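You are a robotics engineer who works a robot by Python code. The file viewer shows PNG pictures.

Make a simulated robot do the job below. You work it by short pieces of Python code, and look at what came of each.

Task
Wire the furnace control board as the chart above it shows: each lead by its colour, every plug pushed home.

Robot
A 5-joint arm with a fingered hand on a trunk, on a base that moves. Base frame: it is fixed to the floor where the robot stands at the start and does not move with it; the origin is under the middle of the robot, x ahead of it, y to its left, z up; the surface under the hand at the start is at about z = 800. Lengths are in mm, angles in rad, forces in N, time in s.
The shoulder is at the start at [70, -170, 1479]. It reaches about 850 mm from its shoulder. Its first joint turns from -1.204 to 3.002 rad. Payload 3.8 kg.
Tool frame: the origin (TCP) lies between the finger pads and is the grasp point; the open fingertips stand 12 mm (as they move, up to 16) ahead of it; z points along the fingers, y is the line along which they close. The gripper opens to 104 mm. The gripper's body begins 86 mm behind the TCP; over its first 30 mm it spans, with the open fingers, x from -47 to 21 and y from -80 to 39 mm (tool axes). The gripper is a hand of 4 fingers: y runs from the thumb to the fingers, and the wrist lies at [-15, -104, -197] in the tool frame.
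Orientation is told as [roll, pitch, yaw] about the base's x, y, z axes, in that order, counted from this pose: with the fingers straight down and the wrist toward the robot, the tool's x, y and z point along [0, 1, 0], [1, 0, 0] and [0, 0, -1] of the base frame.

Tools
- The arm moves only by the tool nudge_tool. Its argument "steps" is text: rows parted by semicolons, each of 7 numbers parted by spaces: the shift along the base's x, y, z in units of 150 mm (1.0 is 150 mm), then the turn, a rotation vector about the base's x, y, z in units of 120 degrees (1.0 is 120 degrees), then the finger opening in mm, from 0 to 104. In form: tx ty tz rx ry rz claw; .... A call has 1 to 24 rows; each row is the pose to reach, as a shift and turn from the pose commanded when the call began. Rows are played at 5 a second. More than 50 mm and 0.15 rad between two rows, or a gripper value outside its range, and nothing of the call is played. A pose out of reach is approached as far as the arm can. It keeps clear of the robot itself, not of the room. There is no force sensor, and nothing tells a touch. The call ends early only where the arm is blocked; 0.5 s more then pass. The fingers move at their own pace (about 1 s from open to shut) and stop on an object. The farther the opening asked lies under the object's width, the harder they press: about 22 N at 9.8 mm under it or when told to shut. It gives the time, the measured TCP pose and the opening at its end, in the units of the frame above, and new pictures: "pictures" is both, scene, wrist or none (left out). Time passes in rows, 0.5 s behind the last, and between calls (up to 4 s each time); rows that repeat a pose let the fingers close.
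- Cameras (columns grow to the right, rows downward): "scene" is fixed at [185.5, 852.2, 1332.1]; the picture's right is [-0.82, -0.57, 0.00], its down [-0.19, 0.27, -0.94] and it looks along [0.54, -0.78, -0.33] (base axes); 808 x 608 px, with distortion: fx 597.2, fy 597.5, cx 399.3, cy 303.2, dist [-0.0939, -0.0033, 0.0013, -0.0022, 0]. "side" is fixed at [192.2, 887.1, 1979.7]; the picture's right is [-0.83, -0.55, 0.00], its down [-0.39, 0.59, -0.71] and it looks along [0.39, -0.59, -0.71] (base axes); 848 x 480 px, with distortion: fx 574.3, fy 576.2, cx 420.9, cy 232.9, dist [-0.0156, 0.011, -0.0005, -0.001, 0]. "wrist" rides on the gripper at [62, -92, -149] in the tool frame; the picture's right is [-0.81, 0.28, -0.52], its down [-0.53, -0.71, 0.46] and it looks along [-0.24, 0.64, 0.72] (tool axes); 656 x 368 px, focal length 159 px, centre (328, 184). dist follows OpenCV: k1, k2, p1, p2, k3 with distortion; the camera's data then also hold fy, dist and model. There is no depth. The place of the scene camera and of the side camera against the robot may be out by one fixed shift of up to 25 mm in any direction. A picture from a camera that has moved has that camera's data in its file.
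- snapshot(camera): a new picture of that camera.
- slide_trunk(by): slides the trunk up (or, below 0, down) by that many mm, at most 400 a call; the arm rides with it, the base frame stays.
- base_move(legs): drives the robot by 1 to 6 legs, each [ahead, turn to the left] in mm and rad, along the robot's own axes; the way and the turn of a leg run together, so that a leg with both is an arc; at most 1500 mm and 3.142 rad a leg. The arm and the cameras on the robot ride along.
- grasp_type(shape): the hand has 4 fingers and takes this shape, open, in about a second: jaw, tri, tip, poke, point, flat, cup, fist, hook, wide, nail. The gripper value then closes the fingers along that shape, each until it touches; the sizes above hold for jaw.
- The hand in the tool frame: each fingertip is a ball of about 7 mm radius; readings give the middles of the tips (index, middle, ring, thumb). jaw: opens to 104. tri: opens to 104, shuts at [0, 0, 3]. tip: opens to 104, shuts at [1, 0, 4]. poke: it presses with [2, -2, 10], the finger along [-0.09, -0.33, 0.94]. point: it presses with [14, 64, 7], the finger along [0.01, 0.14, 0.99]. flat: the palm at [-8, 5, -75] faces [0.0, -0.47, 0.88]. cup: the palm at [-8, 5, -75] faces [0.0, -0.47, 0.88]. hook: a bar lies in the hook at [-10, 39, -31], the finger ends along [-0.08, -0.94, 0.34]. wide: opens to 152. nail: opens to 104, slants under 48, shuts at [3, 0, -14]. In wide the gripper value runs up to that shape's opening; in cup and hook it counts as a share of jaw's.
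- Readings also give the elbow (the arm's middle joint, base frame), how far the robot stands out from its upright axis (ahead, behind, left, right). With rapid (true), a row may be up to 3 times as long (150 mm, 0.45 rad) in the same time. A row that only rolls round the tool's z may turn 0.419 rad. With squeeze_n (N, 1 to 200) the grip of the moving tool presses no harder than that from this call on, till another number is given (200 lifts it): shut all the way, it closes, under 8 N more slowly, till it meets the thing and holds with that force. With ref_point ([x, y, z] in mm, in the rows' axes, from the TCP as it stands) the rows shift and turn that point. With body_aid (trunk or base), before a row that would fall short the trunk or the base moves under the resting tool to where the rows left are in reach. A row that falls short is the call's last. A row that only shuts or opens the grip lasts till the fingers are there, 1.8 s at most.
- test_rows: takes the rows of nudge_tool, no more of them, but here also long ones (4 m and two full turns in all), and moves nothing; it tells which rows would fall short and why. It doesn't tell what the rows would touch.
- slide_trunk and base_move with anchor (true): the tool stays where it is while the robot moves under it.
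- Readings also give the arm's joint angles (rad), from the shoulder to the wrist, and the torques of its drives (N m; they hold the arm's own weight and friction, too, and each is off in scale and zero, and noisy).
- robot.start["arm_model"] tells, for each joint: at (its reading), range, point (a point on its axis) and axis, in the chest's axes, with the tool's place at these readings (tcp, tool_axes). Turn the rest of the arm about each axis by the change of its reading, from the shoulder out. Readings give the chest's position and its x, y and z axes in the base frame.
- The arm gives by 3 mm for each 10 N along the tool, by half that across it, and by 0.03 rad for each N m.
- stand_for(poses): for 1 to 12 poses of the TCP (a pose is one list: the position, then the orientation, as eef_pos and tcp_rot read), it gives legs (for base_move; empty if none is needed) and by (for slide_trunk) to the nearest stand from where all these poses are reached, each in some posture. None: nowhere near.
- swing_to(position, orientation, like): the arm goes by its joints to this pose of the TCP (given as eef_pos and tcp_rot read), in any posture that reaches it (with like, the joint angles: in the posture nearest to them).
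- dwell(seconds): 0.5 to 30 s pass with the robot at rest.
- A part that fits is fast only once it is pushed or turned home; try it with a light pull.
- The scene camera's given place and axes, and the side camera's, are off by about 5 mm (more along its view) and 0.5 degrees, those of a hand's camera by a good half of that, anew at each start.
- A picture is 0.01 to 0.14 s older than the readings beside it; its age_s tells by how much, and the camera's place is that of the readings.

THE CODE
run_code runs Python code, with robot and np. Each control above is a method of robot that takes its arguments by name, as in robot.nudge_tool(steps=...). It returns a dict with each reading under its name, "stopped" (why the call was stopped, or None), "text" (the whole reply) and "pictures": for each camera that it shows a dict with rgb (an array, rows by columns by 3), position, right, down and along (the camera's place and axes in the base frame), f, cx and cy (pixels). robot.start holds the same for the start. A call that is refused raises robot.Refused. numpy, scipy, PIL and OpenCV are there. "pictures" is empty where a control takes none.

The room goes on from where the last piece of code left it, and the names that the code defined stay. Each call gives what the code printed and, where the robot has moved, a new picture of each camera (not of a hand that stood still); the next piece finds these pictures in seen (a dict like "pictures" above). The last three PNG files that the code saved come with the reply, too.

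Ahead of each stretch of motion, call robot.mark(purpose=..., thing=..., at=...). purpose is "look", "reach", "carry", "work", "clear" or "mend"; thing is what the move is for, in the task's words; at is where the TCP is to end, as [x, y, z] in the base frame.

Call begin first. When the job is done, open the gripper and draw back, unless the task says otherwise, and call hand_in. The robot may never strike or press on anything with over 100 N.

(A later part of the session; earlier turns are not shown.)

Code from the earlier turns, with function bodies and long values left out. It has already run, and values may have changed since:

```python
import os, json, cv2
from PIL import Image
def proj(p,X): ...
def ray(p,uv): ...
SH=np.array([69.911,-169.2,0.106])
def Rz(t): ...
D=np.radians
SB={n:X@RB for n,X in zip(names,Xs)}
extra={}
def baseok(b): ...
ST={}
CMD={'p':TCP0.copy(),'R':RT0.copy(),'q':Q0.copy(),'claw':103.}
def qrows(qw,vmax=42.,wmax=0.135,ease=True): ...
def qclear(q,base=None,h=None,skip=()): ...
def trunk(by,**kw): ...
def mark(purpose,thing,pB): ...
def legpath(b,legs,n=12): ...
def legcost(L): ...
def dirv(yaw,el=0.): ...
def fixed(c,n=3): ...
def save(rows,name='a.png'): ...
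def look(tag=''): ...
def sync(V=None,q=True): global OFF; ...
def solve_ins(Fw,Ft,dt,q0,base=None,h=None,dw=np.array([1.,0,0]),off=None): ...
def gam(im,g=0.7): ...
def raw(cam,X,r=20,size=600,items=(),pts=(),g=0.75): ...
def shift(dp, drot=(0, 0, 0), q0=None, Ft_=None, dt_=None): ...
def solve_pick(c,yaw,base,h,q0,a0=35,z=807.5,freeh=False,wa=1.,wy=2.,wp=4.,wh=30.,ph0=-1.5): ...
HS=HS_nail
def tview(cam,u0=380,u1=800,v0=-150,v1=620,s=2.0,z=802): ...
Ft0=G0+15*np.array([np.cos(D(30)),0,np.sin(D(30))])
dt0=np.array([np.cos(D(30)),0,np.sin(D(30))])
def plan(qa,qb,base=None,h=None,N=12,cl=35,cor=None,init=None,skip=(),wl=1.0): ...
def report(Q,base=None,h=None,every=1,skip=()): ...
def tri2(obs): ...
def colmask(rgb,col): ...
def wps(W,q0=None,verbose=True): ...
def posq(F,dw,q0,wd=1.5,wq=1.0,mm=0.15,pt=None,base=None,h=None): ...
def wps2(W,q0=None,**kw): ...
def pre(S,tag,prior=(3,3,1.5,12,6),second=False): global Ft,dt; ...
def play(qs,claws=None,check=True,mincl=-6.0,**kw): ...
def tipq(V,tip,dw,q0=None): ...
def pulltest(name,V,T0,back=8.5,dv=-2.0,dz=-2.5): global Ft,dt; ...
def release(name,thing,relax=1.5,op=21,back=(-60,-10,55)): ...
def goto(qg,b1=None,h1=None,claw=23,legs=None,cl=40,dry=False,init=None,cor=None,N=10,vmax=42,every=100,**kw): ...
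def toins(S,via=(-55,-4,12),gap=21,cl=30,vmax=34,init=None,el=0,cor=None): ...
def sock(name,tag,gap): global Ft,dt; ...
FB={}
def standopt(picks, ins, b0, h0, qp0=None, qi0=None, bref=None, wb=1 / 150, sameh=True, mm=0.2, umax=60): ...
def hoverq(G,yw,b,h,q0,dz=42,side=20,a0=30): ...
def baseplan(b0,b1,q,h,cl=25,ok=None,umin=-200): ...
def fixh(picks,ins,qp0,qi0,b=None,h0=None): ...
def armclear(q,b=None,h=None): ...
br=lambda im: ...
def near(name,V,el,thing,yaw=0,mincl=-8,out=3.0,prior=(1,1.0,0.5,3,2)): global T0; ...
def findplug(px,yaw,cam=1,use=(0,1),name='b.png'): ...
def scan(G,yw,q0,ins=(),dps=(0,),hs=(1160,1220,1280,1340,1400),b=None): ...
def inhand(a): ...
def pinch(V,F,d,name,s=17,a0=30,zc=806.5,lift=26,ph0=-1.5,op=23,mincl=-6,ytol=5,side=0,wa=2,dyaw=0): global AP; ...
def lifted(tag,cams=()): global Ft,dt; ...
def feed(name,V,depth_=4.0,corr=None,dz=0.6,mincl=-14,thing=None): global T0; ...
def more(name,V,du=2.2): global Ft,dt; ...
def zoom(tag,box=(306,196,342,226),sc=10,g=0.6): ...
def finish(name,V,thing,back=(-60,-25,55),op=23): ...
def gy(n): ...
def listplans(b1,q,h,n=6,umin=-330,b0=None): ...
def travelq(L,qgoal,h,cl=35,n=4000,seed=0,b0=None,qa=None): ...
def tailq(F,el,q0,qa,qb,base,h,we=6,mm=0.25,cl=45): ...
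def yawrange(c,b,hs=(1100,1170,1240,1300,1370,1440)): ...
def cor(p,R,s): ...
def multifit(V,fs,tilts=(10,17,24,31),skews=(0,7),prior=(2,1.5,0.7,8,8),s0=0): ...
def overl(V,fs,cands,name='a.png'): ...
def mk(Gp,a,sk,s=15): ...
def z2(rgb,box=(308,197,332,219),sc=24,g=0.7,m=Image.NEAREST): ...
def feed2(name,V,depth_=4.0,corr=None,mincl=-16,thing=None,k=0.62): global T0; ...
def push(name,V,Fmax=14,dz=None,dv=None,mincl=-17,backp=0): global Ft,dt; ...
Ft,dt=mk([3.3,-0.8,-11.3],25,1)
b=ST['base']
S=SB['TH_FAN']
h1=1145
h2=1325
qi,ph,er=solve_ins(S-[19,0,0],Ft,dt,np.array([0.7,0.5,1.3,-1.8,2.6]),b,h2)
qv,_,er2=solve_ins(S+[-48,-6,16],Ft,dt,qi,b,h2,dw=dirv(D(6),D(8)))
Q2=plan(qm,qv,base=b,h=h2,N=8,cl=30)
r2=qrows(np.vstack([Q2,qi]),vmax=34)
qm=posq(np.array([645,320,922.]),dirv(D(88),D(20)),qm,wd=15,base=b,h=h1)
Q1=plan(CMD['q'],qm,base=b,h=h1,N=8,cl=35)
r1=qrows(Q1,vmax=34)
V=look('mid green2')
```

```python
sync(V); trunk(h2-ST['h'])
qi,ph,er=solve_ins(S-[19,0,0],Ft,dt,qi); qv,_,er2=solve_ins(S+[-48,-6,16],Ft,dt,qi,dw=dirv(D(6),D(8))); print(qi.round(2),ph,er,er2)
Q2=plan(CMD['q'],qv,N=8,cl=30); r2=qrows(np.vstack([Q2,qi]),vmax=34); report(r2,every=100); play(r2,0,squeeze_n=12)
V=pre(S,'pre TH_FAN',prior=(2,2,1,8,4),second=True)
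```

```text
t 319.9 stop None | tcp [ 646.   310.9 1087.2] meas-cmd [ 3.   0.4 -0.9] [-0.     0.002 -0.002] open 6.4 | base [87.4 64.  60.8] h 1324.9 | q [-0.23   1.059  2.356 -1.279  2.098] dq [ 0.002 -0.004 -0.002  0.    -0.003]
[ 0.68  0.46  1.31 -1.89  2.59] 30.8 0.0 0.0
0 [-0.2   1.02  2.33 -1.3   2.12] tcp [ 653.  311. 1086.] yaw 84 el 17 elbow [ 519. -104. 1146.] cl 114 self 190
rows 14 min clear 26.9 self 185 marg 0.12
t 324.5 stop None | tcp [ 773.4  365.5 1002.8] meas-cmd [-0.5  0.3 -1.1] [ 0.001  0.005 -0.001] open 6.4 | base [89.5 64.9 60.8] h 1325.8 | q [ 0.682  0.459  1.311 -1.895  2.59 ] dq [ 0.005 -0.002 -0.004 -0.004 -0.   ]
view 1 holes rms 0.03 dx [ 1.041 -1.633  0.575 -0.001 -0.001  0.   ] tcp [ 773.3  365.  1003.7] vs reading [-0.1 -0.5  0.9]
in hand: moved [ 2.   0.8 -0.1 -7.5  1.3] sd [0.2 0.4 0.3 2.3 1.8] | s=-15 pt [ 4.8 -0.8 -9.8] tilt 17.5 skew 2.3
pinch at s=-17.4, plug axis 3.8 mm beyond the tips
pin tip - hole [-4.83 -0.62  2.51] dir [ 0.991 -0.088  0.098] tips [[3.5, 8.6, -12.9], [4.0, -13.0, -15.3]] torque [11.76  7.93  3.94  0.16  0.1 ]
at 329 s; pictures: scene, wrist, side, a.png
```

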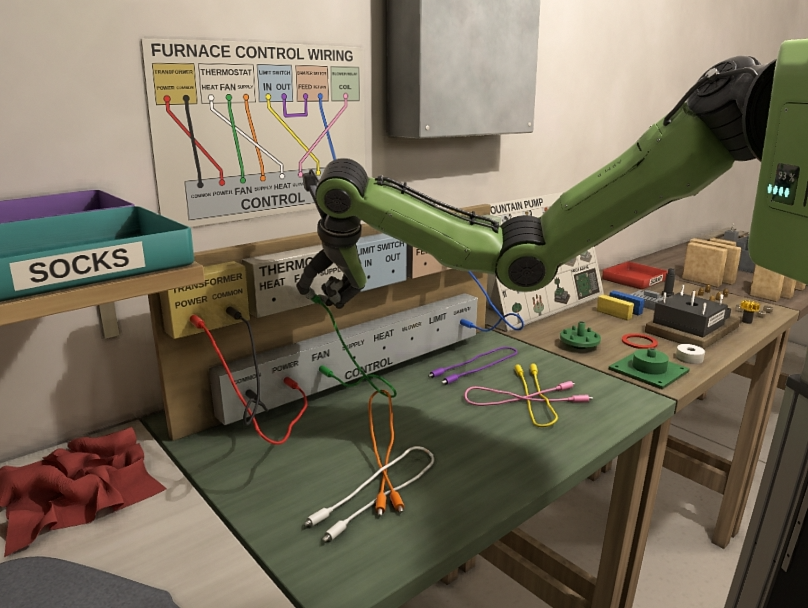

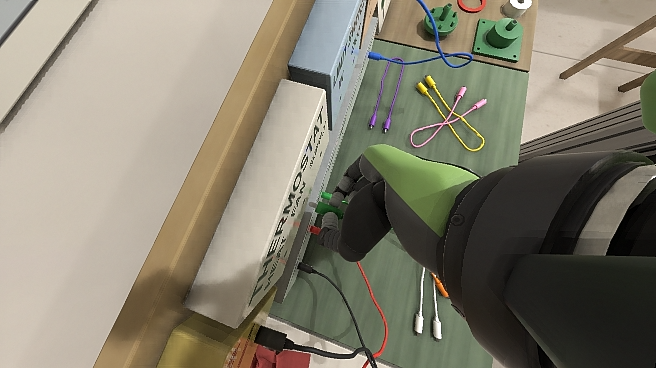

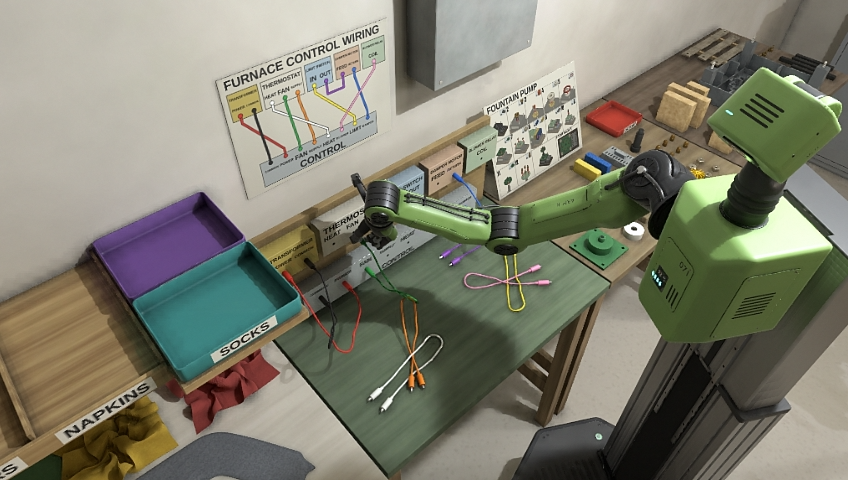

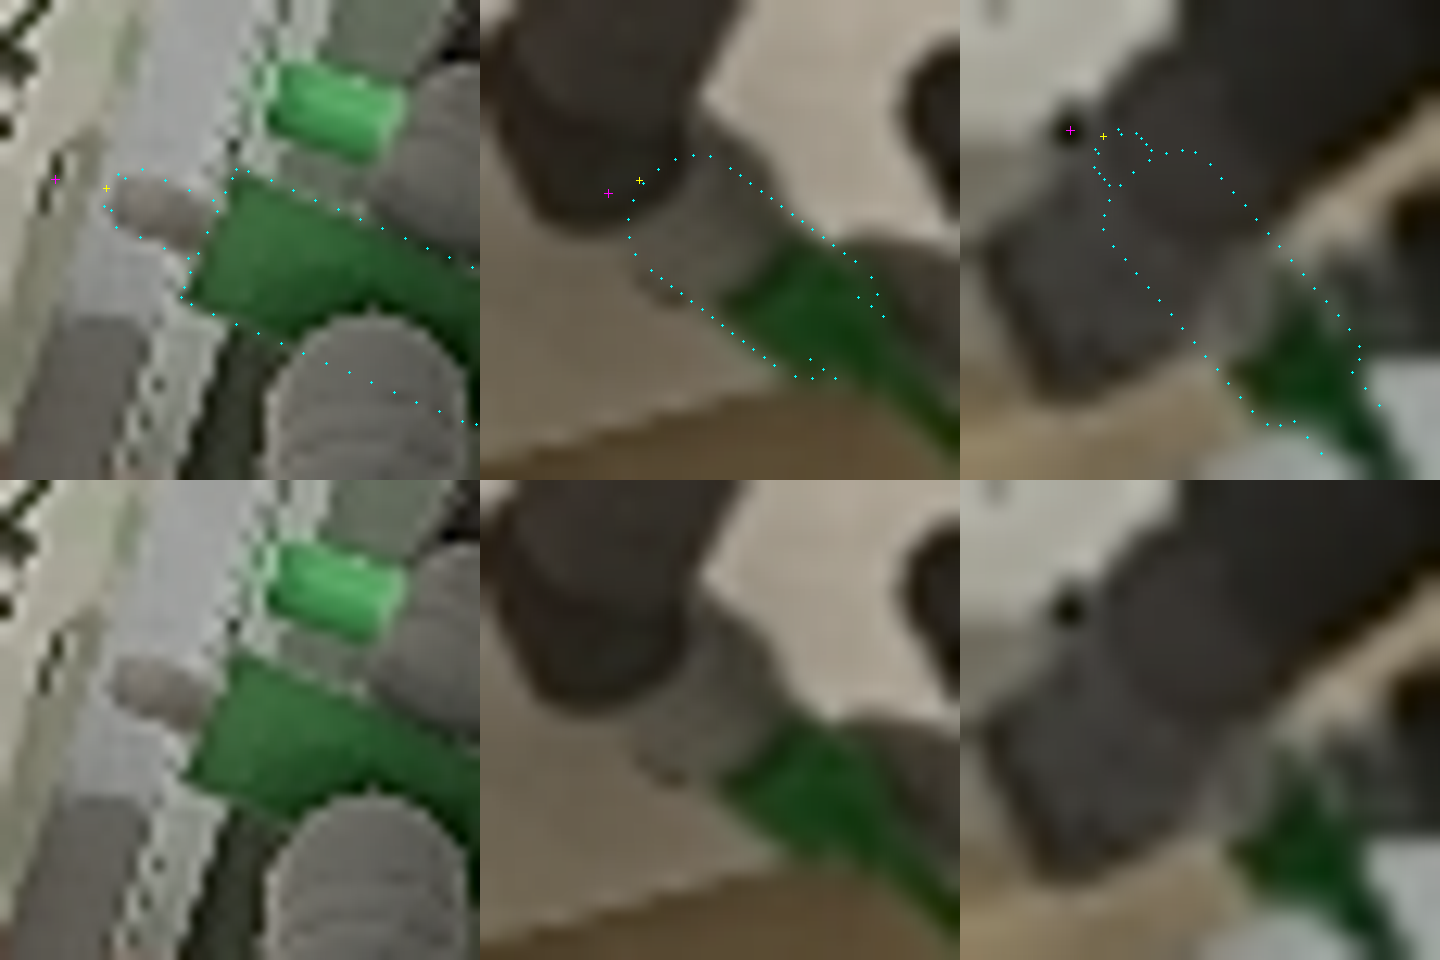

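```python
V=feed2('TH_FAN',V,corr=[4.8,0.6,-3.1],thing='green lead: plug into TH_FAN')
```

```text
t 331.9 stop None | tcp [ 782.9  363.5 1000.9] meas-cmd [ 0.3 -0.8 -1. ] [-0.     0.002 -0.003] open 6.6 | base [88.  64.6 60.8] h 1324.5 | q [ 0.7    0.468  1.265 -1.866  2.58 ] dq [ 0.002 -0.001 -0.001 -0.003  0.003]
view 0 holes rms 0.00 dx [0. 0. 0. 0. 0. 0.] tcp [ 781.6  364.8 1002. ] vs reading [-1.3  1.3  1.1]
gap 6.6 yaw 0.4 pitch 2.8 [1.9 0. ] sd [0.3 0.7 1.2]
camera to face 28 in tool [  4.8  -1.5 -10.2] [ 0.92 -0.02  0.39]
force [3.6 0.3 0.6] [[4.3, 9.4, -13.0], [3.0, -13.2, -15.9]]
at 337 s; pictures: scene, wrist, side, a.png
```

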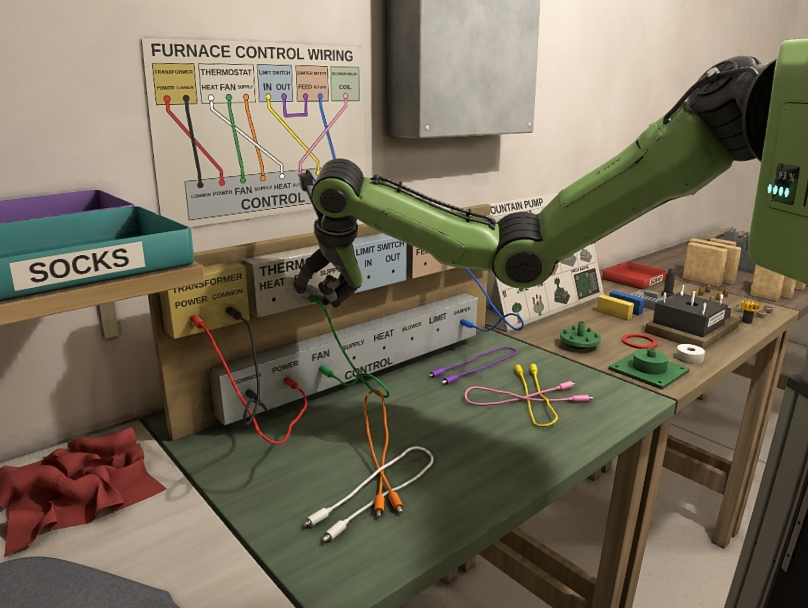

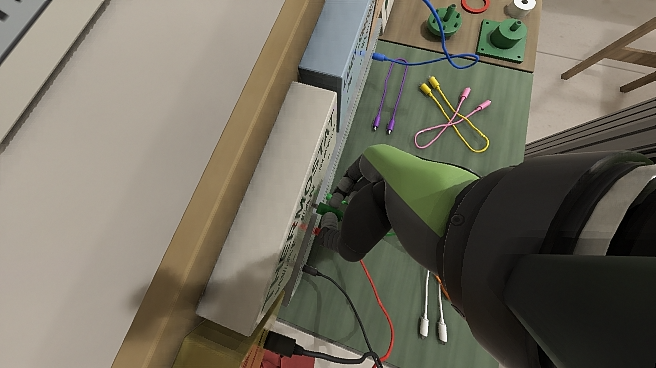

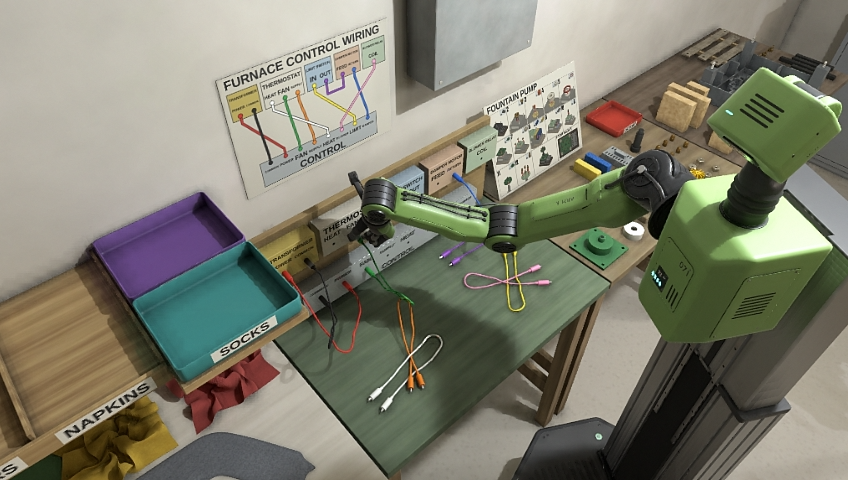

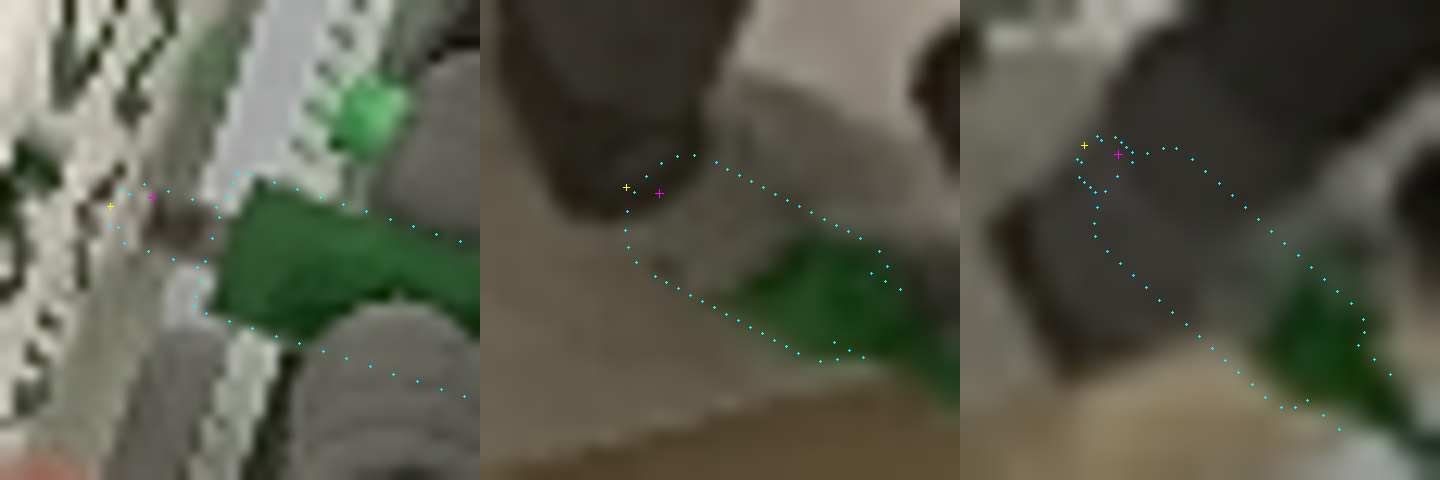

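```python
V=push('TH_FAN',V,Fmax=12.5,dv=-0.2,dz=3.2)
```

```text
push [11.5 -0.2  3.2]
t 342.8 stop None | tcp [ 792.1  363.6 1004.7] meas-cmd [-1.7  0.3 -2.3] [-0.001  0.002 -0.003] open 4.9 | base [87.3 63.7 60.8] h 1325.7 | q [ 0.723  0.476  1.223 -1.847  2.564] dq [-0.006 -0.003  0.009 -0.009  0.004]
view 0 holes rms 0.00 dx [0. 0. 0. 0. 0. 0.] tcp [ 790.   363.3 1005.4] vs reading [-2.1 -0.2  0.7]
gap 1.1 yaw -2.7 pitch -0.9 [0.4 0.1] sd [0.2 0.8 1.5]
camera to face 19 in tool [ 1.1 -1.2 -9.4] [0.91 0.07 0.41]
force [ 9.6 -0.1  0.4] [[4.3, 9.4, -13.0], [1.5, -13.0, -14.7]]
at 347 s; pictures: scene, wrist, side, a.png
```

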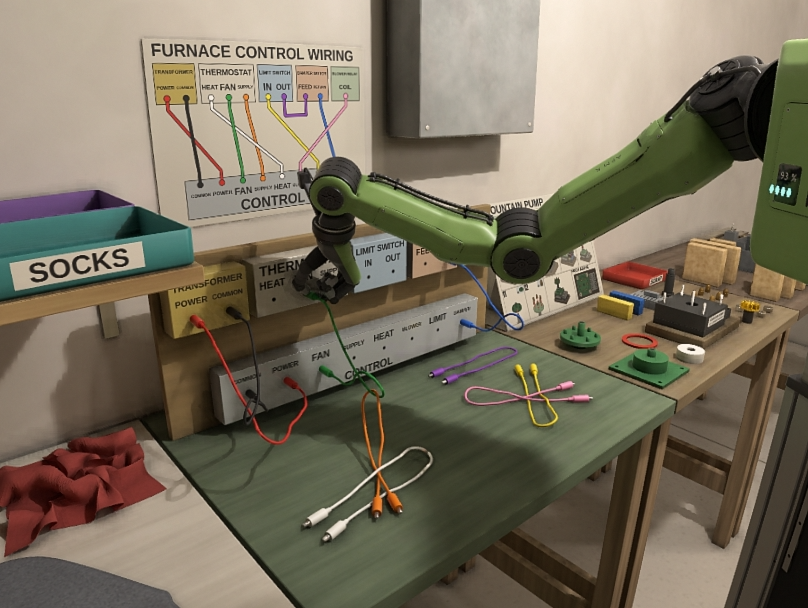

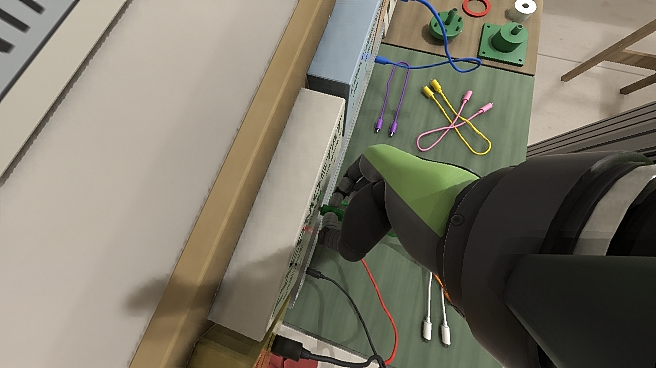

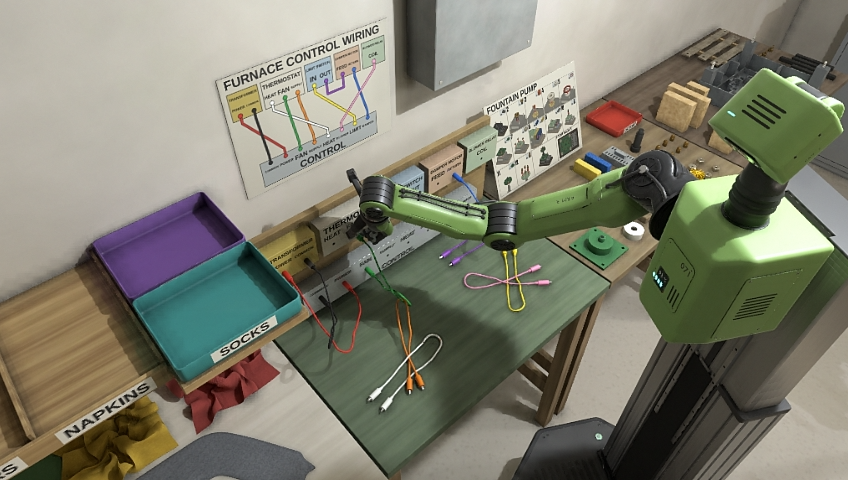

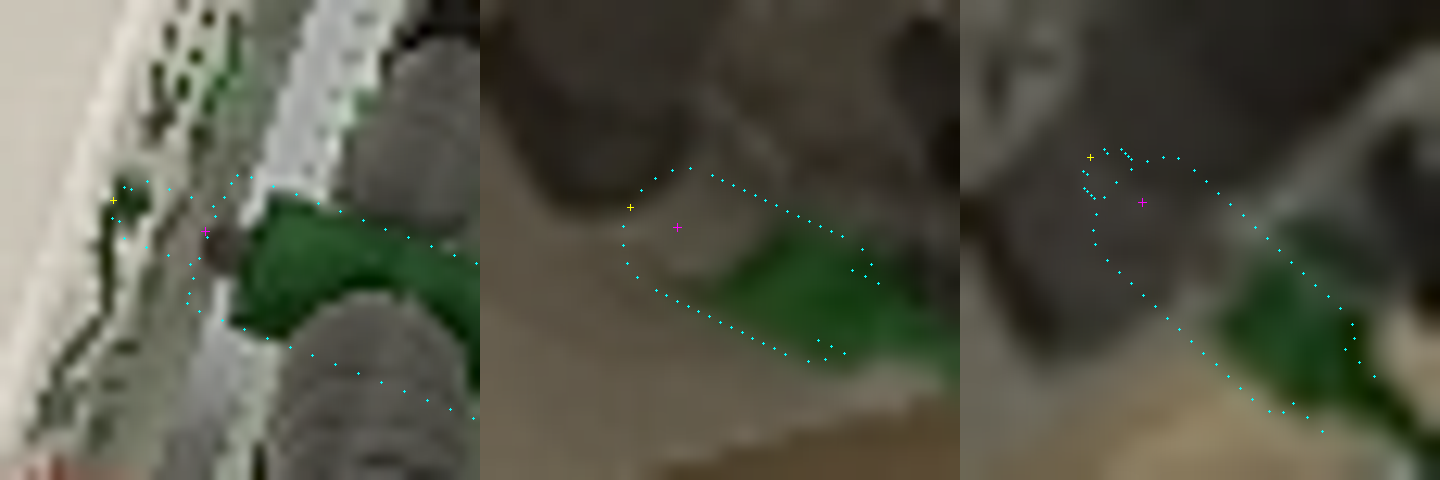

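```python
Ft,dt=V['tR'].T@(S-V['tp']),V['tR'].T@np.array([1.,0,0]); p0=V['tp'][0]
play([shift(np.array([2.5,-0.2,0.6])),shift(np.array([4.8,-0.3,1.1]))],mincl=-18,squeeze_n=200); V=sock('TH_FAN','more',0.5); print('hand advanced %.1f'%(V['tp'][0]-p0))
```

```text
t 353.1 stop None | tcp [ 795.3  362.5 1005.4] meas-cmd [-3.  -0.4 -2.9] [-0.003  0.006 -0.002] open 4.9 | base [86.9 63.9 60.8] h 1325.7 | q [ 0.735  0.48   1.197 -1.834  2.557] dq [-0.006 -0.003  0.005 -0.007  0.004]
view 0 holes rms 0.00 dx [0. 0. 0. 0. 0. 0.] tcp [ 794.8  364.4 1003.9] vs reading [-0.5  1.8 -1.5]
gap -1.4 yaw 0.9 pitch 0.5 [ 0. -0.] sd [0.3 1.1 1.8]
camera to face 14 in tool [ -0.2   0.3 -12.3] [ 0.91 -0.    0.42]
force [12.7 -0.1  2.1] [[4.3, 9.4, -13.0], [4.1, -13.4, -15.4]]
hand advanced 4.8
at 356 s; pictures: scene, wrist, side, a.png
```

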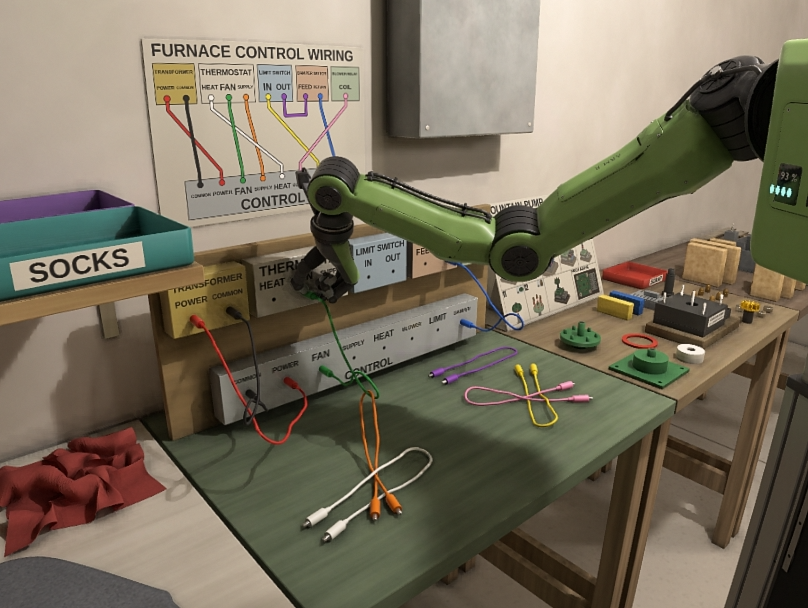

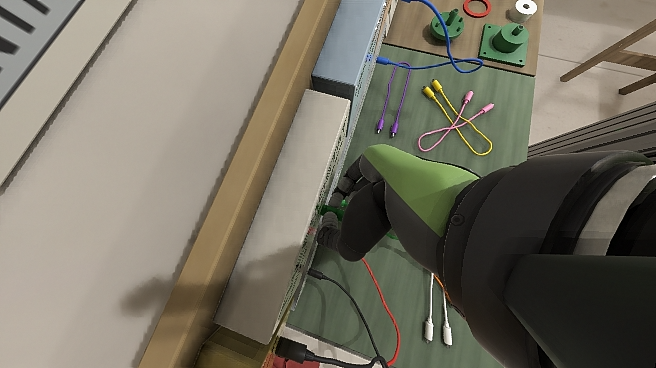

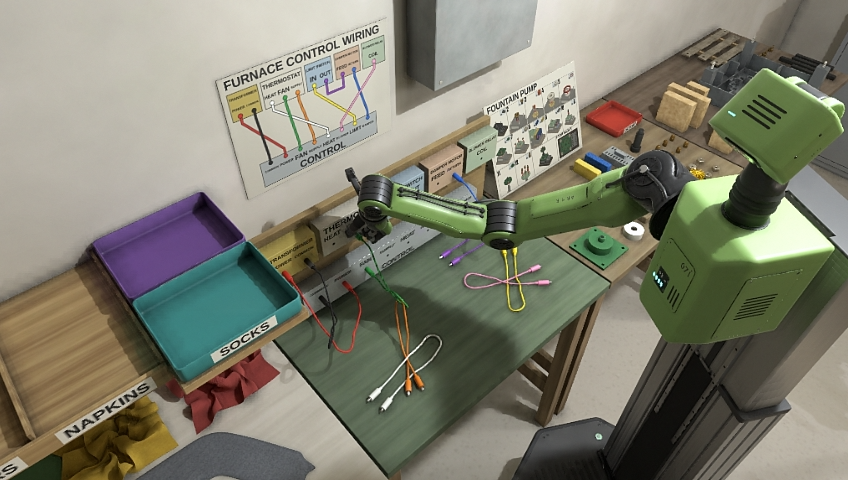

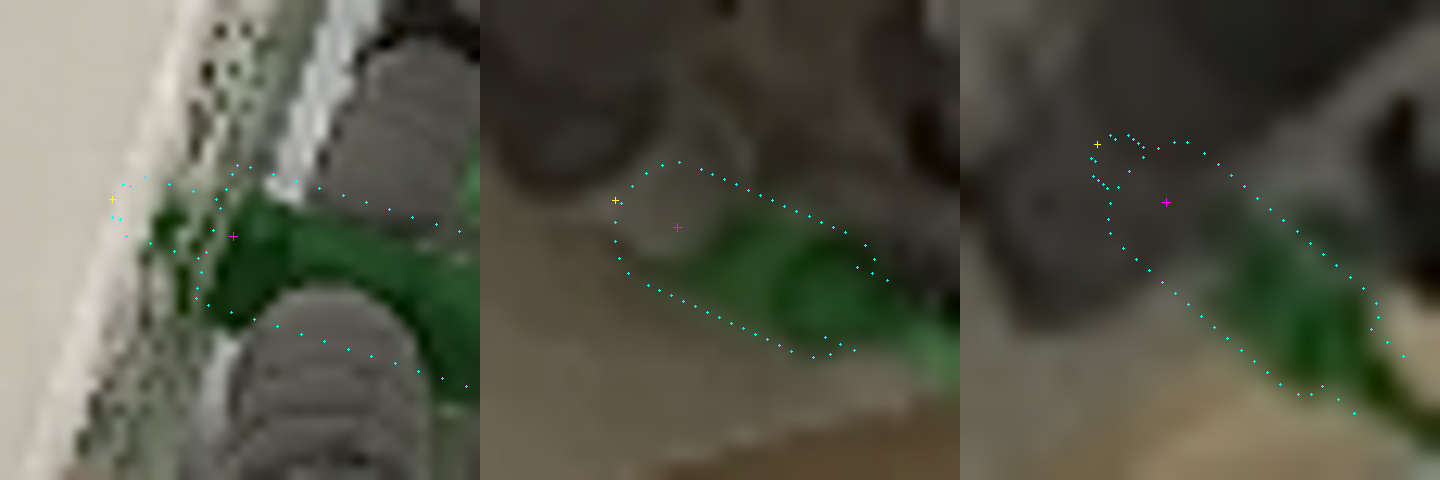

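```python
V=finish('TH_FAN',V,'green lead: plug in TH_FAN',back=(-70,-25,60))
```

```text
t 356.7 stop None | tcp [ 793.   363.3 1004.5] meas-cmd [-0.4  1.4  1.7] [ 0.002  0.002 -0.001] open 4.9 | base [91.2 63.8 60.8] h 1324.1 | q [ 0.723  0.476  1.229 -1.848  2.564] dq [ 0.006 -0.001 -0.004  0.001 -0.001]
view 0 holes rms 0.00 dx [0. 0. 0. 0. 0. 0.] tcp [ 791.8  364.3 1005.3] vs reading [-1.3  1.   0.8]
gap 1.4 yaw -1.5 pitch -8.3 [ 1.8 -2.6] sd [0.2 0.9 2.8]
pull force [-3.9  1.8  0.5]
t 364.3 stop None | tcp [ 722.9  340.4 1064.4] meas-cmd [-1.9  1.2  1.3] [-0.     0.001  0.004] open 22.6 | base [89.8 63.5 60.8] h 1325.3 | q [ 0.358  0.538  1.941 -1.868  2.84 ] dq [ 0.004  0.     0.005 -0.008 -0.005]
view 8 holes rms 0.05 dx [ 0.512 -1.214 -0.572 -0.     0.     0.001] tcp [ 722.6  339.  1064.5] vs reading [-0.3 -1.4  0.1]
gap 0.4 yaw -1.2 pitch 0.3 [-0.   0.3] sd [0.3 0.4 0.8]
camera to face 144 in tool [13.8 33.9 76.7] [0.76 0.23 0.6 ]
at 369 s; pictures: scene, wrist, side, a.png
```

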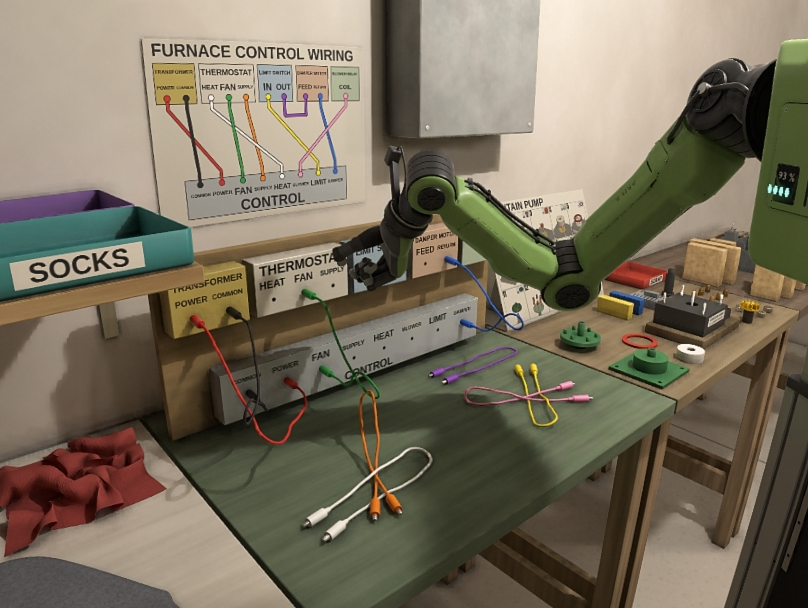

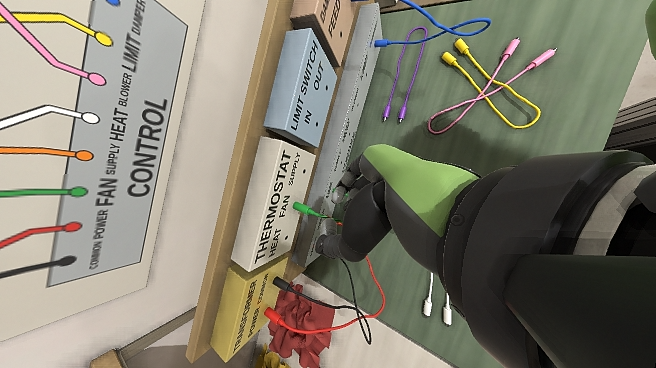

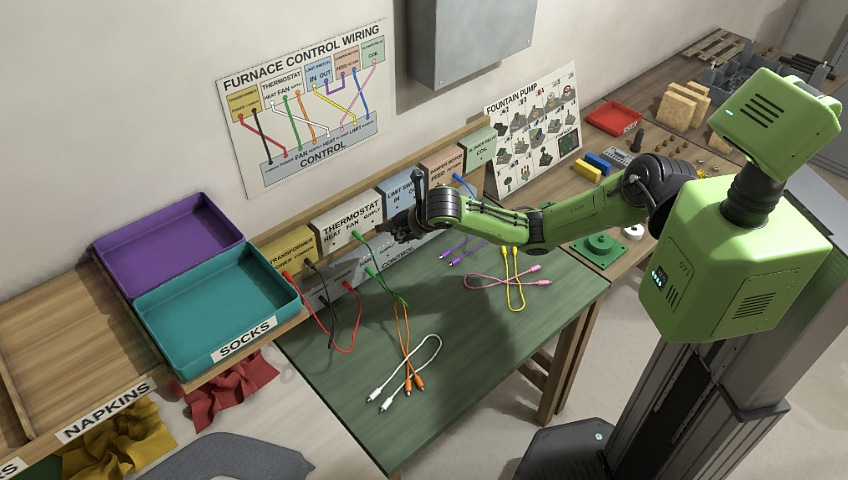

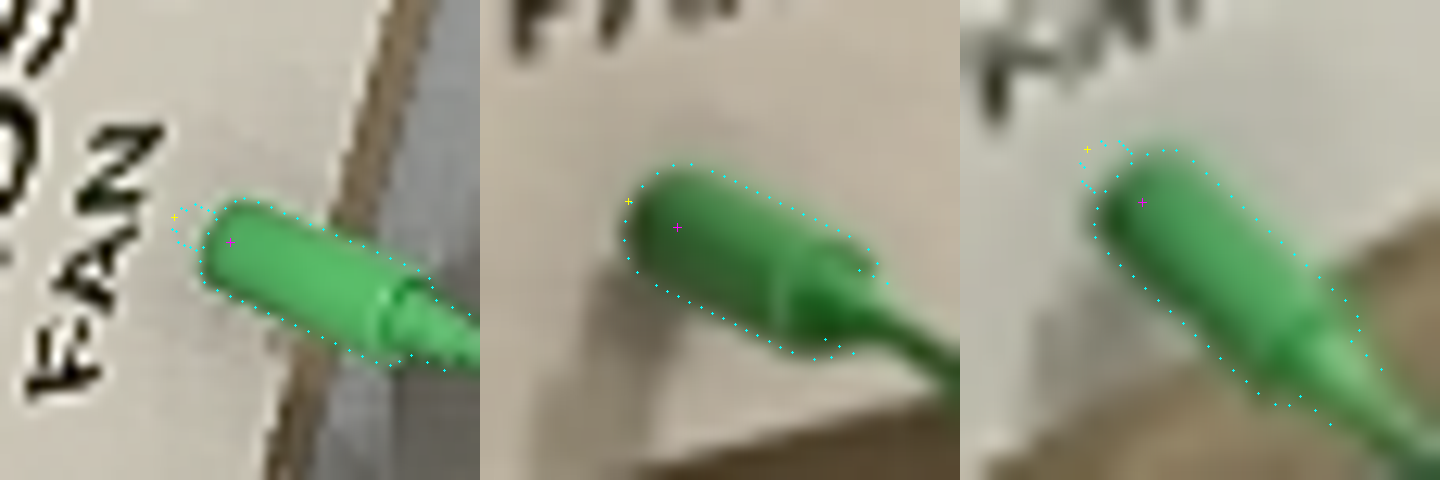

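```python
fs=[fixed('scene',6),fixed('side',6)]
def crop(c,box,k): 
    im=Image.fromarray(gam(c['rgb'],0.8)).crop(box); return np.array(im.resize((int(im.size[0]*k),int(im.size[1]*k)),Image.LANCZOS))
save([[crop(fs[0],(290,360,450,560),4.5),crop(fs[1],(350,275,470,425),6)]],'a.png')
save([[gam(tview(c,400,620,300,580,2.5),0.8) for c in fs]],'b.png')
```

```text
at 379 s; pictures: a.png, b.png
```

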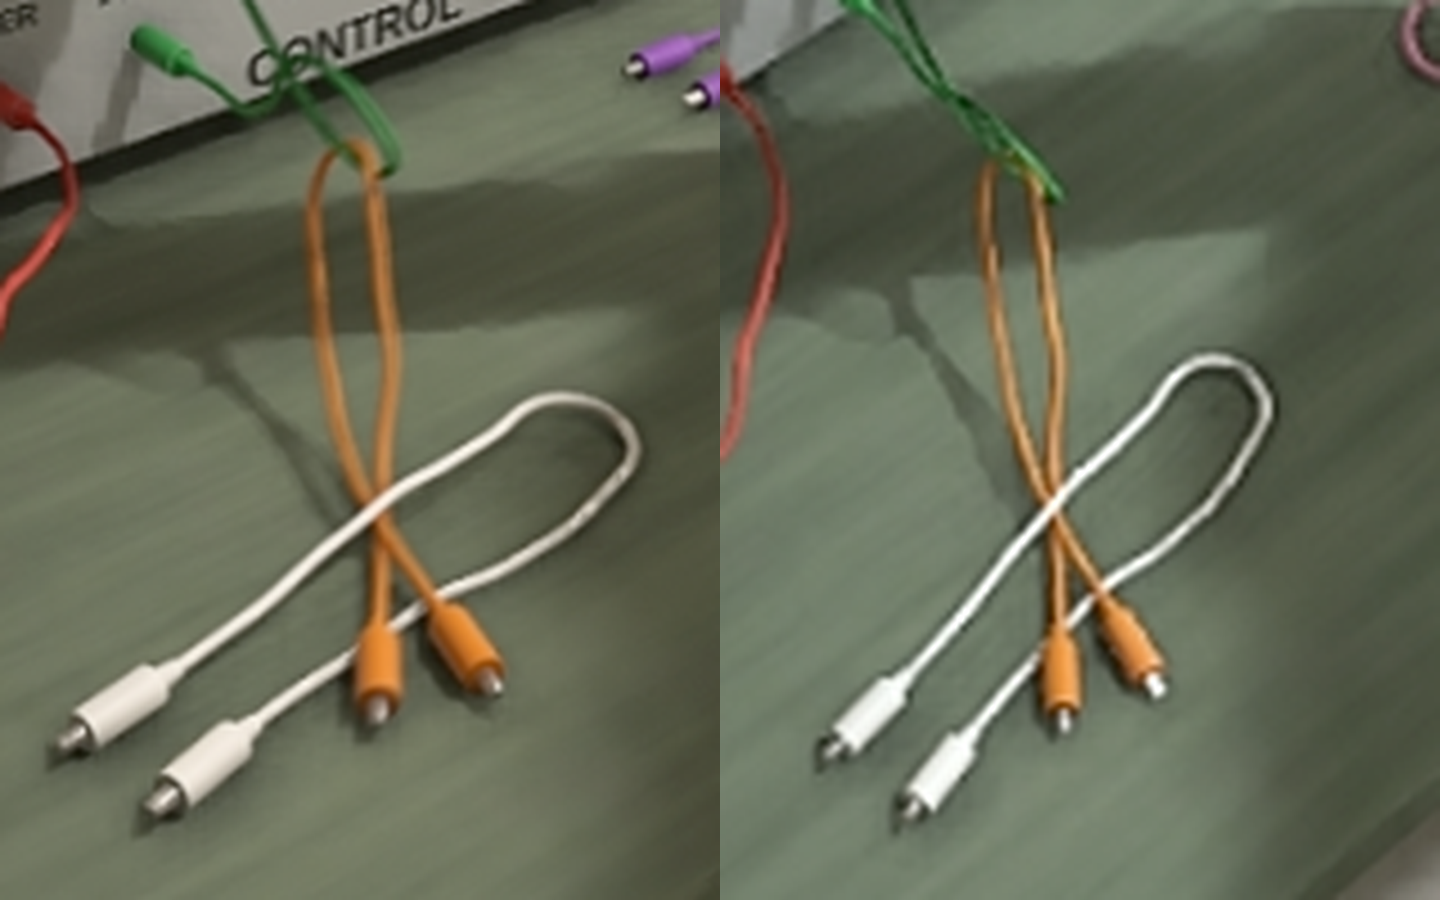

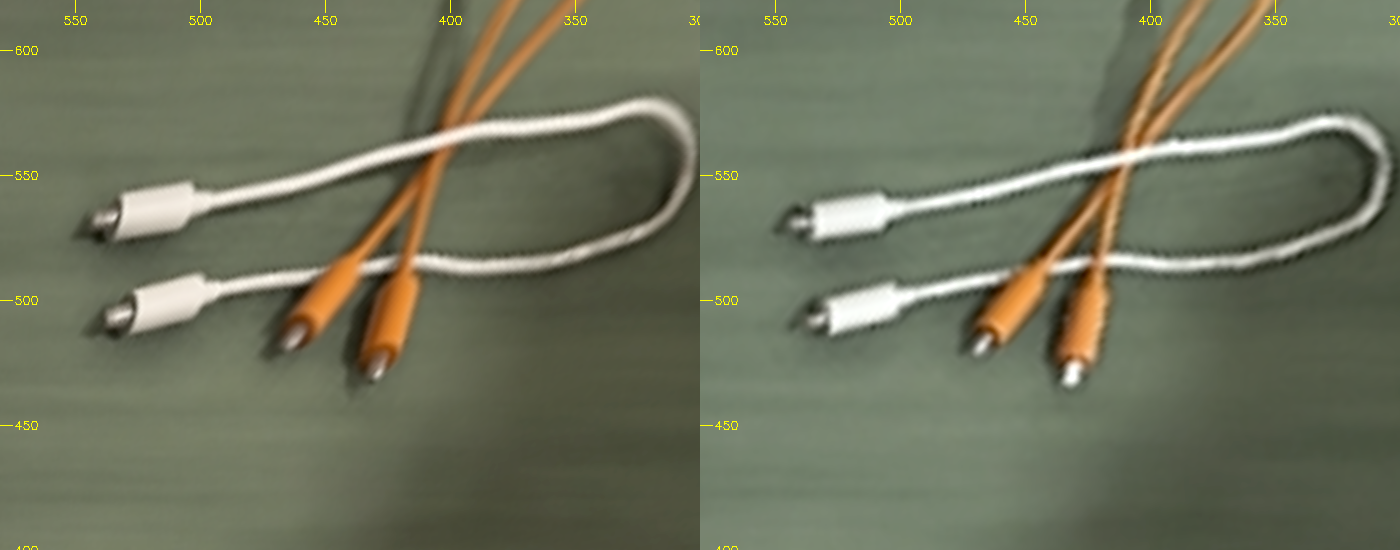

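```python
F,d,yw=findplug([535,520,806],97); FB['white1']=(F,d)
F2,d2,yw2=findplug([497,514,806],100,name='c.png'); FB['white2']=(F2,d2)
print(HS.round(1))
G,yw=gy('white1'); scan(G,yw,[0.3,0.5,1.6,-1.4,1.6],ins=['C_HEAT'],dps=(0,),hs=(1130,1180,1230,1280,1325))
```

```text
plug front [529.6 536.6 805.5] yaw 100.2
plug front [491.6 532.  805.5] yaw 104.2
[[   4.    33.   -20.     8. ]
 [   6.    38.   -32.     8. ]
 [   9.    42.   -44.     9. ]
 [  11.    39.   -60.     9. ]
 [  13.    35.   -75.    11. ]
 [   1.   -37.   -22.     8.5]
 [   0.   -38.   -38.     9. ]
 [   0.   -38.   -54.    10. ]
 [   0.   -30.   -72.    15. ]
 [   0.   -28.   -95.    14. ]
 [ -10.    37.   -30.     9. ]
 [ -10.    24.   -28.     8. ]
 [ -10.    12.   -27.     8. ]
 [  -9.    -4.   -42.     7. ]
 [ -29.    30.   -40.     9. ]
 [ -27.     8.   -35.     8. ]
 [ -25.    -7.   -50.     7. ]
 [ -30.    33.   -62.     9. ]
 [ -31.    26.   -82.    16. ]
 [ -31.     0.   -97.    16. ]
 [ -31.   -26.  -110.    16. ]
 [ -12.    26.   -82.    16. ]
 [ -12.     0.   -97.    16. ]
 [ -12.   -26.  -110.    16. ]
 [   8.    26.   -82.    16. ]
 [   8.     0.   -97.    16. ]
 [   8.   -26.  -110.    16. ]
 [ -15.   -52.  -127.    37. ]
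 [ -15.   -72.  -153.    36. ]
 [ -15.  -104.  -197.    50. ]
 [  66.  -101.  -159.    23. ]
 [  40.   -75.  -140.    12. ]]
0 1130 [34.  10.7 -0.6] 0.01 [ 0.32  0.06  1.82 -1.29  0.9 ] (-34, 139) ('C_HEAT', 12.0, 30.9, [0.32, 0.79, 1.67, -2.0, 2.56])
0 1180 [34.1 11.  -0.6] 0.01 [ 0.26  0.05  1.72 -1.13  0.9 ] (6, 122) ('C_HEAT', 11.1, 10.9, [0.33, 0.73, 1.57, -2.0, 2.56])
0 1230 [34.2 11.2 -0.6] 0.01 [ 0.23  0.05  1.58 -0.96  0.9 ] (51, 112) ('C_HEAT', 11.3, 0.0, [0.31, 0.69, 1.47, -1.93, 2.59])
0 1280 [34.3 11.4 -0.6] 0.01 [ 0.22  0.05  1.42 -0.78  0.9 ] (97, 109) ('C_HEAT', 13.6, 0.0, [0.28, 0.65, 1.38, -1.78, 2.64])
0 1325 [34.3 11.6 -0.6] 0.01 [ 0.24  0.04  1.23 -0.62  0.89] (112, 114) ('C_HEAT', 16.2, 0.0, [0.26, 0.61, 1.27, -1.62, 2.69])
at 393 s; pictures: b.png, c.png
```

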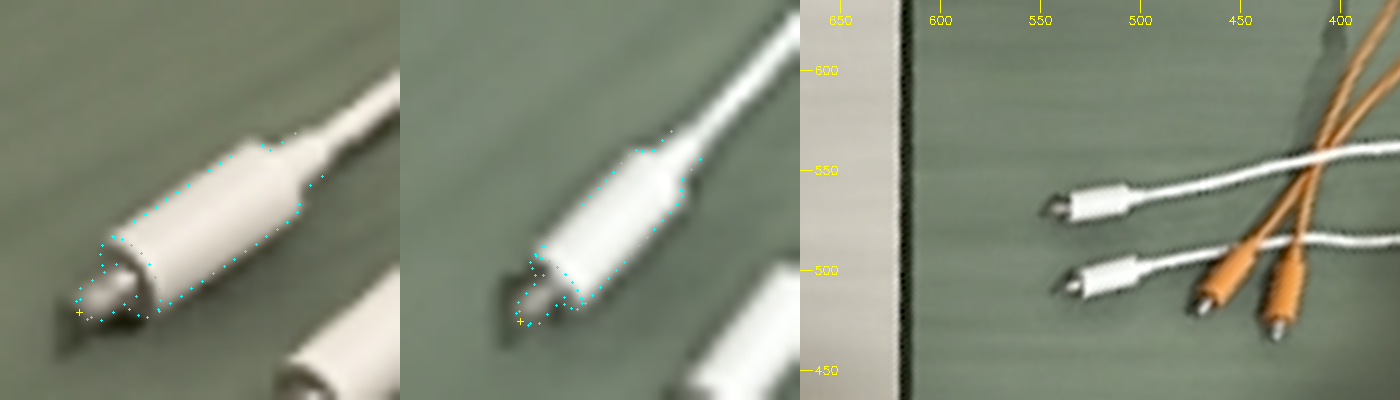

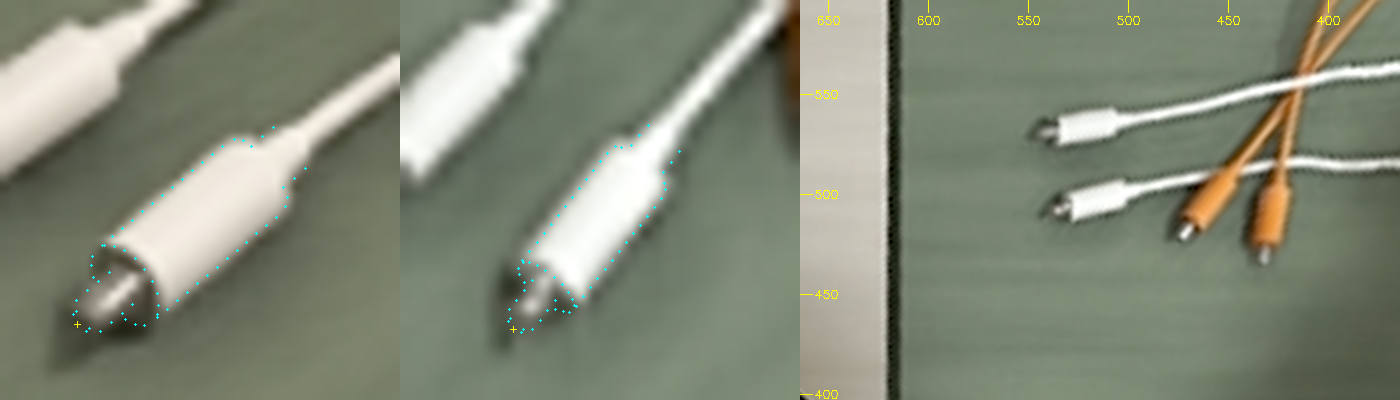

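```python
def cablepts(col,box_s,box_d,tol=1.6,step=3):
    # 3D points of a coloured cable by intersecting the two fixed cameras' masks
    o=[]
    for c,bx in zip(fs,(box_s,box_d)):
        hsv=cv2.cvtColor(c['rgb'].astype(np.uint8),cv2.COLOR_RGB2HSV).astype(int); H,Sx,Vx=hsv[...,0],hsv[...,1],hsv[...,2]
        m={'red':((H<6)|(H>172))&(Sx>130)&(Vx>70),'green':(H>50)&(H<80)&(Sx>105),'orange':(H>7)&(H<19)&(Sx>150)&(Vx>90),'blue':(H>105)&(H<122)&(Sx>130),'white':(Sx<40)&(Vx>150)}[col]
        mm=np.zeros_like(m); mm[bx[1]:bx[3],bx[0]:bx[2]]=True; o.append(cv2.distanceTransform((~(m&mm)).astype(np.uint8),cv2.DIST_L2,3))
    ys,xs=np.nonzero(o[0]==0); P=[]
    for x,y in list(zip(xs,ys))[::step]:
        d=ray(fs[0],(x,y))[0]; t=np.arange(500,1400,3.); X=fs[0]['position']+t[:,None]*d/np.linalg.norm(d); k=(X[:,2]>798)&(X[:,0]<805); X=X[k]
        if len(X)==0: continue
        uv=np.round(proj(fs[1],X)).astype(int); ok=(uv[:,0]>=0)&(uv[:,0]<848)&(uv[:,1]>=0)&(uv[:,1]<480); X=X[ok];uv=uv[ok]
        if len(X): e=o[1][uv[:,1],uv[:,0]]; P+=[X[e<0.5].mean(0)] if (e<0.5).any() and np.ptp(X[e<0.5],axis=0).max()<40 else []
    return np.array(P)
import cv2
for col,a,b_ in (('red',(190,310,320,450),(285,265,370,360)),('green',(300,285,385,405),(350,228,412,312))):
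    P=cablepts(col,a,b_); k=np.unique(np.round(P/25),axis=0,return_index=True)[1]; print(col,P[np.sort(k)].round().astype(int).tolist())
print(tri2([(fs[0],(280,442)),(fs[1],(346,351))]),tri2([(fs[0],(377,397)),(fs[1],(406,308))]),tri2([(fs[0],(369,392)),(fs[1],(399,301))]))
```

```text
red [[779, 561, 1026], [788, 557, 1016], [791, 555, 1012], [786, 551, 1011], [749, 554, 1010], [731, 559, 1015], [737, 553, 1001], [749, 548, 987], [707, 560, 1004], [723, 554, 986], [700, 557, 986], [686, 559, 986], [702, 551, 962], [686, 553, 961], [689, 546, 935], [684, 546, 932], [659, 551, 942], [658, 549, 937], [705, 425, 871], [704, 430, 862], [692, 439, 869], [683, 446, 874], [629, 556, 934], [665, 541, 911], [689, 445, 862], [685, 449, 862], [665, 469, 875], [643, 546, 910], [658, 476, 877], [637, 547, 912], [647, 489, 876], [650, 538, 887], [637, 539, 885], [632, 504, 874], [626, 537, 887]]
green [[792, 365, 1023], [786, 363, 1022], [784, 362, 1020], [793, 361, 1016], [799, 363, 1011], [795, 360, 1012], [787, 357, 1012], [639, 427, 1055], [682, 372, 951], [669, 370, 935], [786, 338, 876], [793, 338, 871], [789, 337, 871], [780, 336, 874], [799, 335, 860], [644, 368, 927], [785, 329, 860], [664, 361, 914], [668, 359, 910], [635, 358, 922], [762, 330, 861], [632, 366, 922], [639, 355, 916], [642, 353, 912], [698, 346, 881], [632, 353, 909], [726, 333, 864], [729, 330, 860], [664, 346, 886]]
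(array([624.32 , 521.898, 874.047]), [2.8, 1.7]) (array([620.852, 348.896, 886.443]), [0.4, 0.3]) (array([650.561, 343.773, 881.211]), [1.5, 1.0])
at 393 s; pictures: none, as the robot has not moved
```

```python
extra.pop('strandG',None); extra['loopG']=(615,803,325,375,850,960); extra['loopG2']=(690,803,350,375,960,1022)
extra['loopL']=(615,803,440,560,860,960)
b,hh,Q=standopt([(G,yw)],[('C_HEAT',18,6)],ST['base'],1280,qp0=[0.22,0.05,1.42,-0.78,0.9],qi0=[0.28,0.65,1.38,-1.78,2.64],umax=110)
for dp in (-4,-7,-10): scan(G,yw,[0.3,0.5,1.6,-1.4,1.6],ins=['C_HEAT'],dps=(dp,),hs=(1230,1280,1325))
```

```text
cost 0.4 base [-42.  76.  60.] h [1179.]
   [ 0.45  0.24  1.42 -1.08  1.03] [30.   0.  -1.5] (1.1, 15, 'table')
   [ 0.73  0.77  0.88 -1.59  2.35] 17.4 (-2.3, 30, 'upper')
-4 1230 [34.9 11.8 -0.7] 0.01 [ 0.26 -0.03  1.53 -0.93  0.81] (59, 112) ('C_HEAT', 17.1, 0.0, [0.36, 0.62, 1.49, -1.88, 2.57])
-4 1280 [34.8 11.6 -0.7] 0.01 [ 0.26 -0.03  1.36 -0.76  0.81] (100, 111) ('C_HEAT', 19.1, 0.0, [0.32, 0.58, 1.39, -1.73, 2.62])
-4 1325 [34.8 11.6 -0.7] 0.01 [ 0.28 -0.03  1.17 -0.59  0.81] (112, 117) ('C_HEAT', 21.4, 0.0, [0.29, 0.55, 1.28, -1.57, 2.66])
-7 1230 [35.3 12.1 -0.8] 0.01 [ 0.29 -0.09  1.49 -0.91  0.74] (65, 114) ('C_HEAT', 21.2, 0.0, [0.39, 0.57, 1.5, -1.85, 2.56])
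-7 1280 [35.2 11.8 -0.8] 0.01 [ 0.28 -0.08  1.32 -0.74  0.75] (103, 114) ('C_HEAT', 23.0, 0.0, [0.35, 0.54, 1.4, -1.69, 2.61])
-7 1325 [35.1 11.6 -0.8] 0.01 [ 0.31 -0.08  1.13 -0.57  0.76] (112, 122) ('C_HEAT', 25.1, 0.0, [0.32, 0.51, 1.29, -1.54, 2.64])
-10 1230 [35.8 12.4 -0.9] 0.01 [ 0.31 -0.14  1.45 -0.89  0.68] (70, 118) ('C_HEAT', 25.1, 0.0, [0.42, 0.52, 1.5, -1.81, 2.55])
-10 1280 [35.6 11.9 -0.9] 0.01 [ 0.31 -0.13  1.28 -0.72  0.69] (105, 118) ('C_HEAT', 26.7, 0.0, [0.37, 0.49, 1.4, -1.65, 2.59])
-10 1325 [35.4 11.6 -0.9] 0.01 [ 0.33 -0.12  1.08 -0.54  0.7 ] (112, 127) ('C_HEAT', 28.6, 0.0, [0.35, 0.46, 1.28, -1.5, 2.62])
at 393 s; pictures: none, as the robot has not moved
```

```python
b0=ST['base'].copy(); res=[]
for a1 in (-300,-240,-180,-120,-60,0,60):
  for t1 in (-0.9,-0.7,-0.5,-0.3,0,0.2):
    for a2 in (0,60,120,180):
      for ps in (55,63,70):
        t2=D(ps)-b0[2]-t1; L=[[a1,t1],[a2,t2]]; path=legpath(b0,L,30); b=path[-1]
        if not baseok(path[1:]).all() or path[:,0].max()>125: continue
        sh=b[:2]+Rz(b[2])[:2,:2]@SH[:2]; be=np.degrees(np.arctan2(*(G[:2]-sh)[::-1])); ds=np.linalg.norm(G[:2]-sh)
        if abs(be-50)<3.5 and ds<640: res.append((legcost(L),L,b,be,ds))
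res.sort(key=lambda r:r[0])
for c,L,b,be,ds in res[:10]:
    q,_,e,er=solve_pick(G,yw,b,1250,np.array([0.3,0.3,1.5,-1.0,1.0]),a0=30,z=806.5,wa=2,wy=1.5); q2,ph,er2=solve_ins(SB['C_HEAT'],Ft0,dt0,np.array([0.5,0.7,1.1,-1.6,2.4]),b,1250)
    print(round(c),np.round(L,2).tolist(),(b*[1,1,57.3]).round(),round(be),round(ds),e,er,q.round(2),ph,er2,q2.round(2))
```

```text
at 393 s; pictures: none, as the robot has not moved
```

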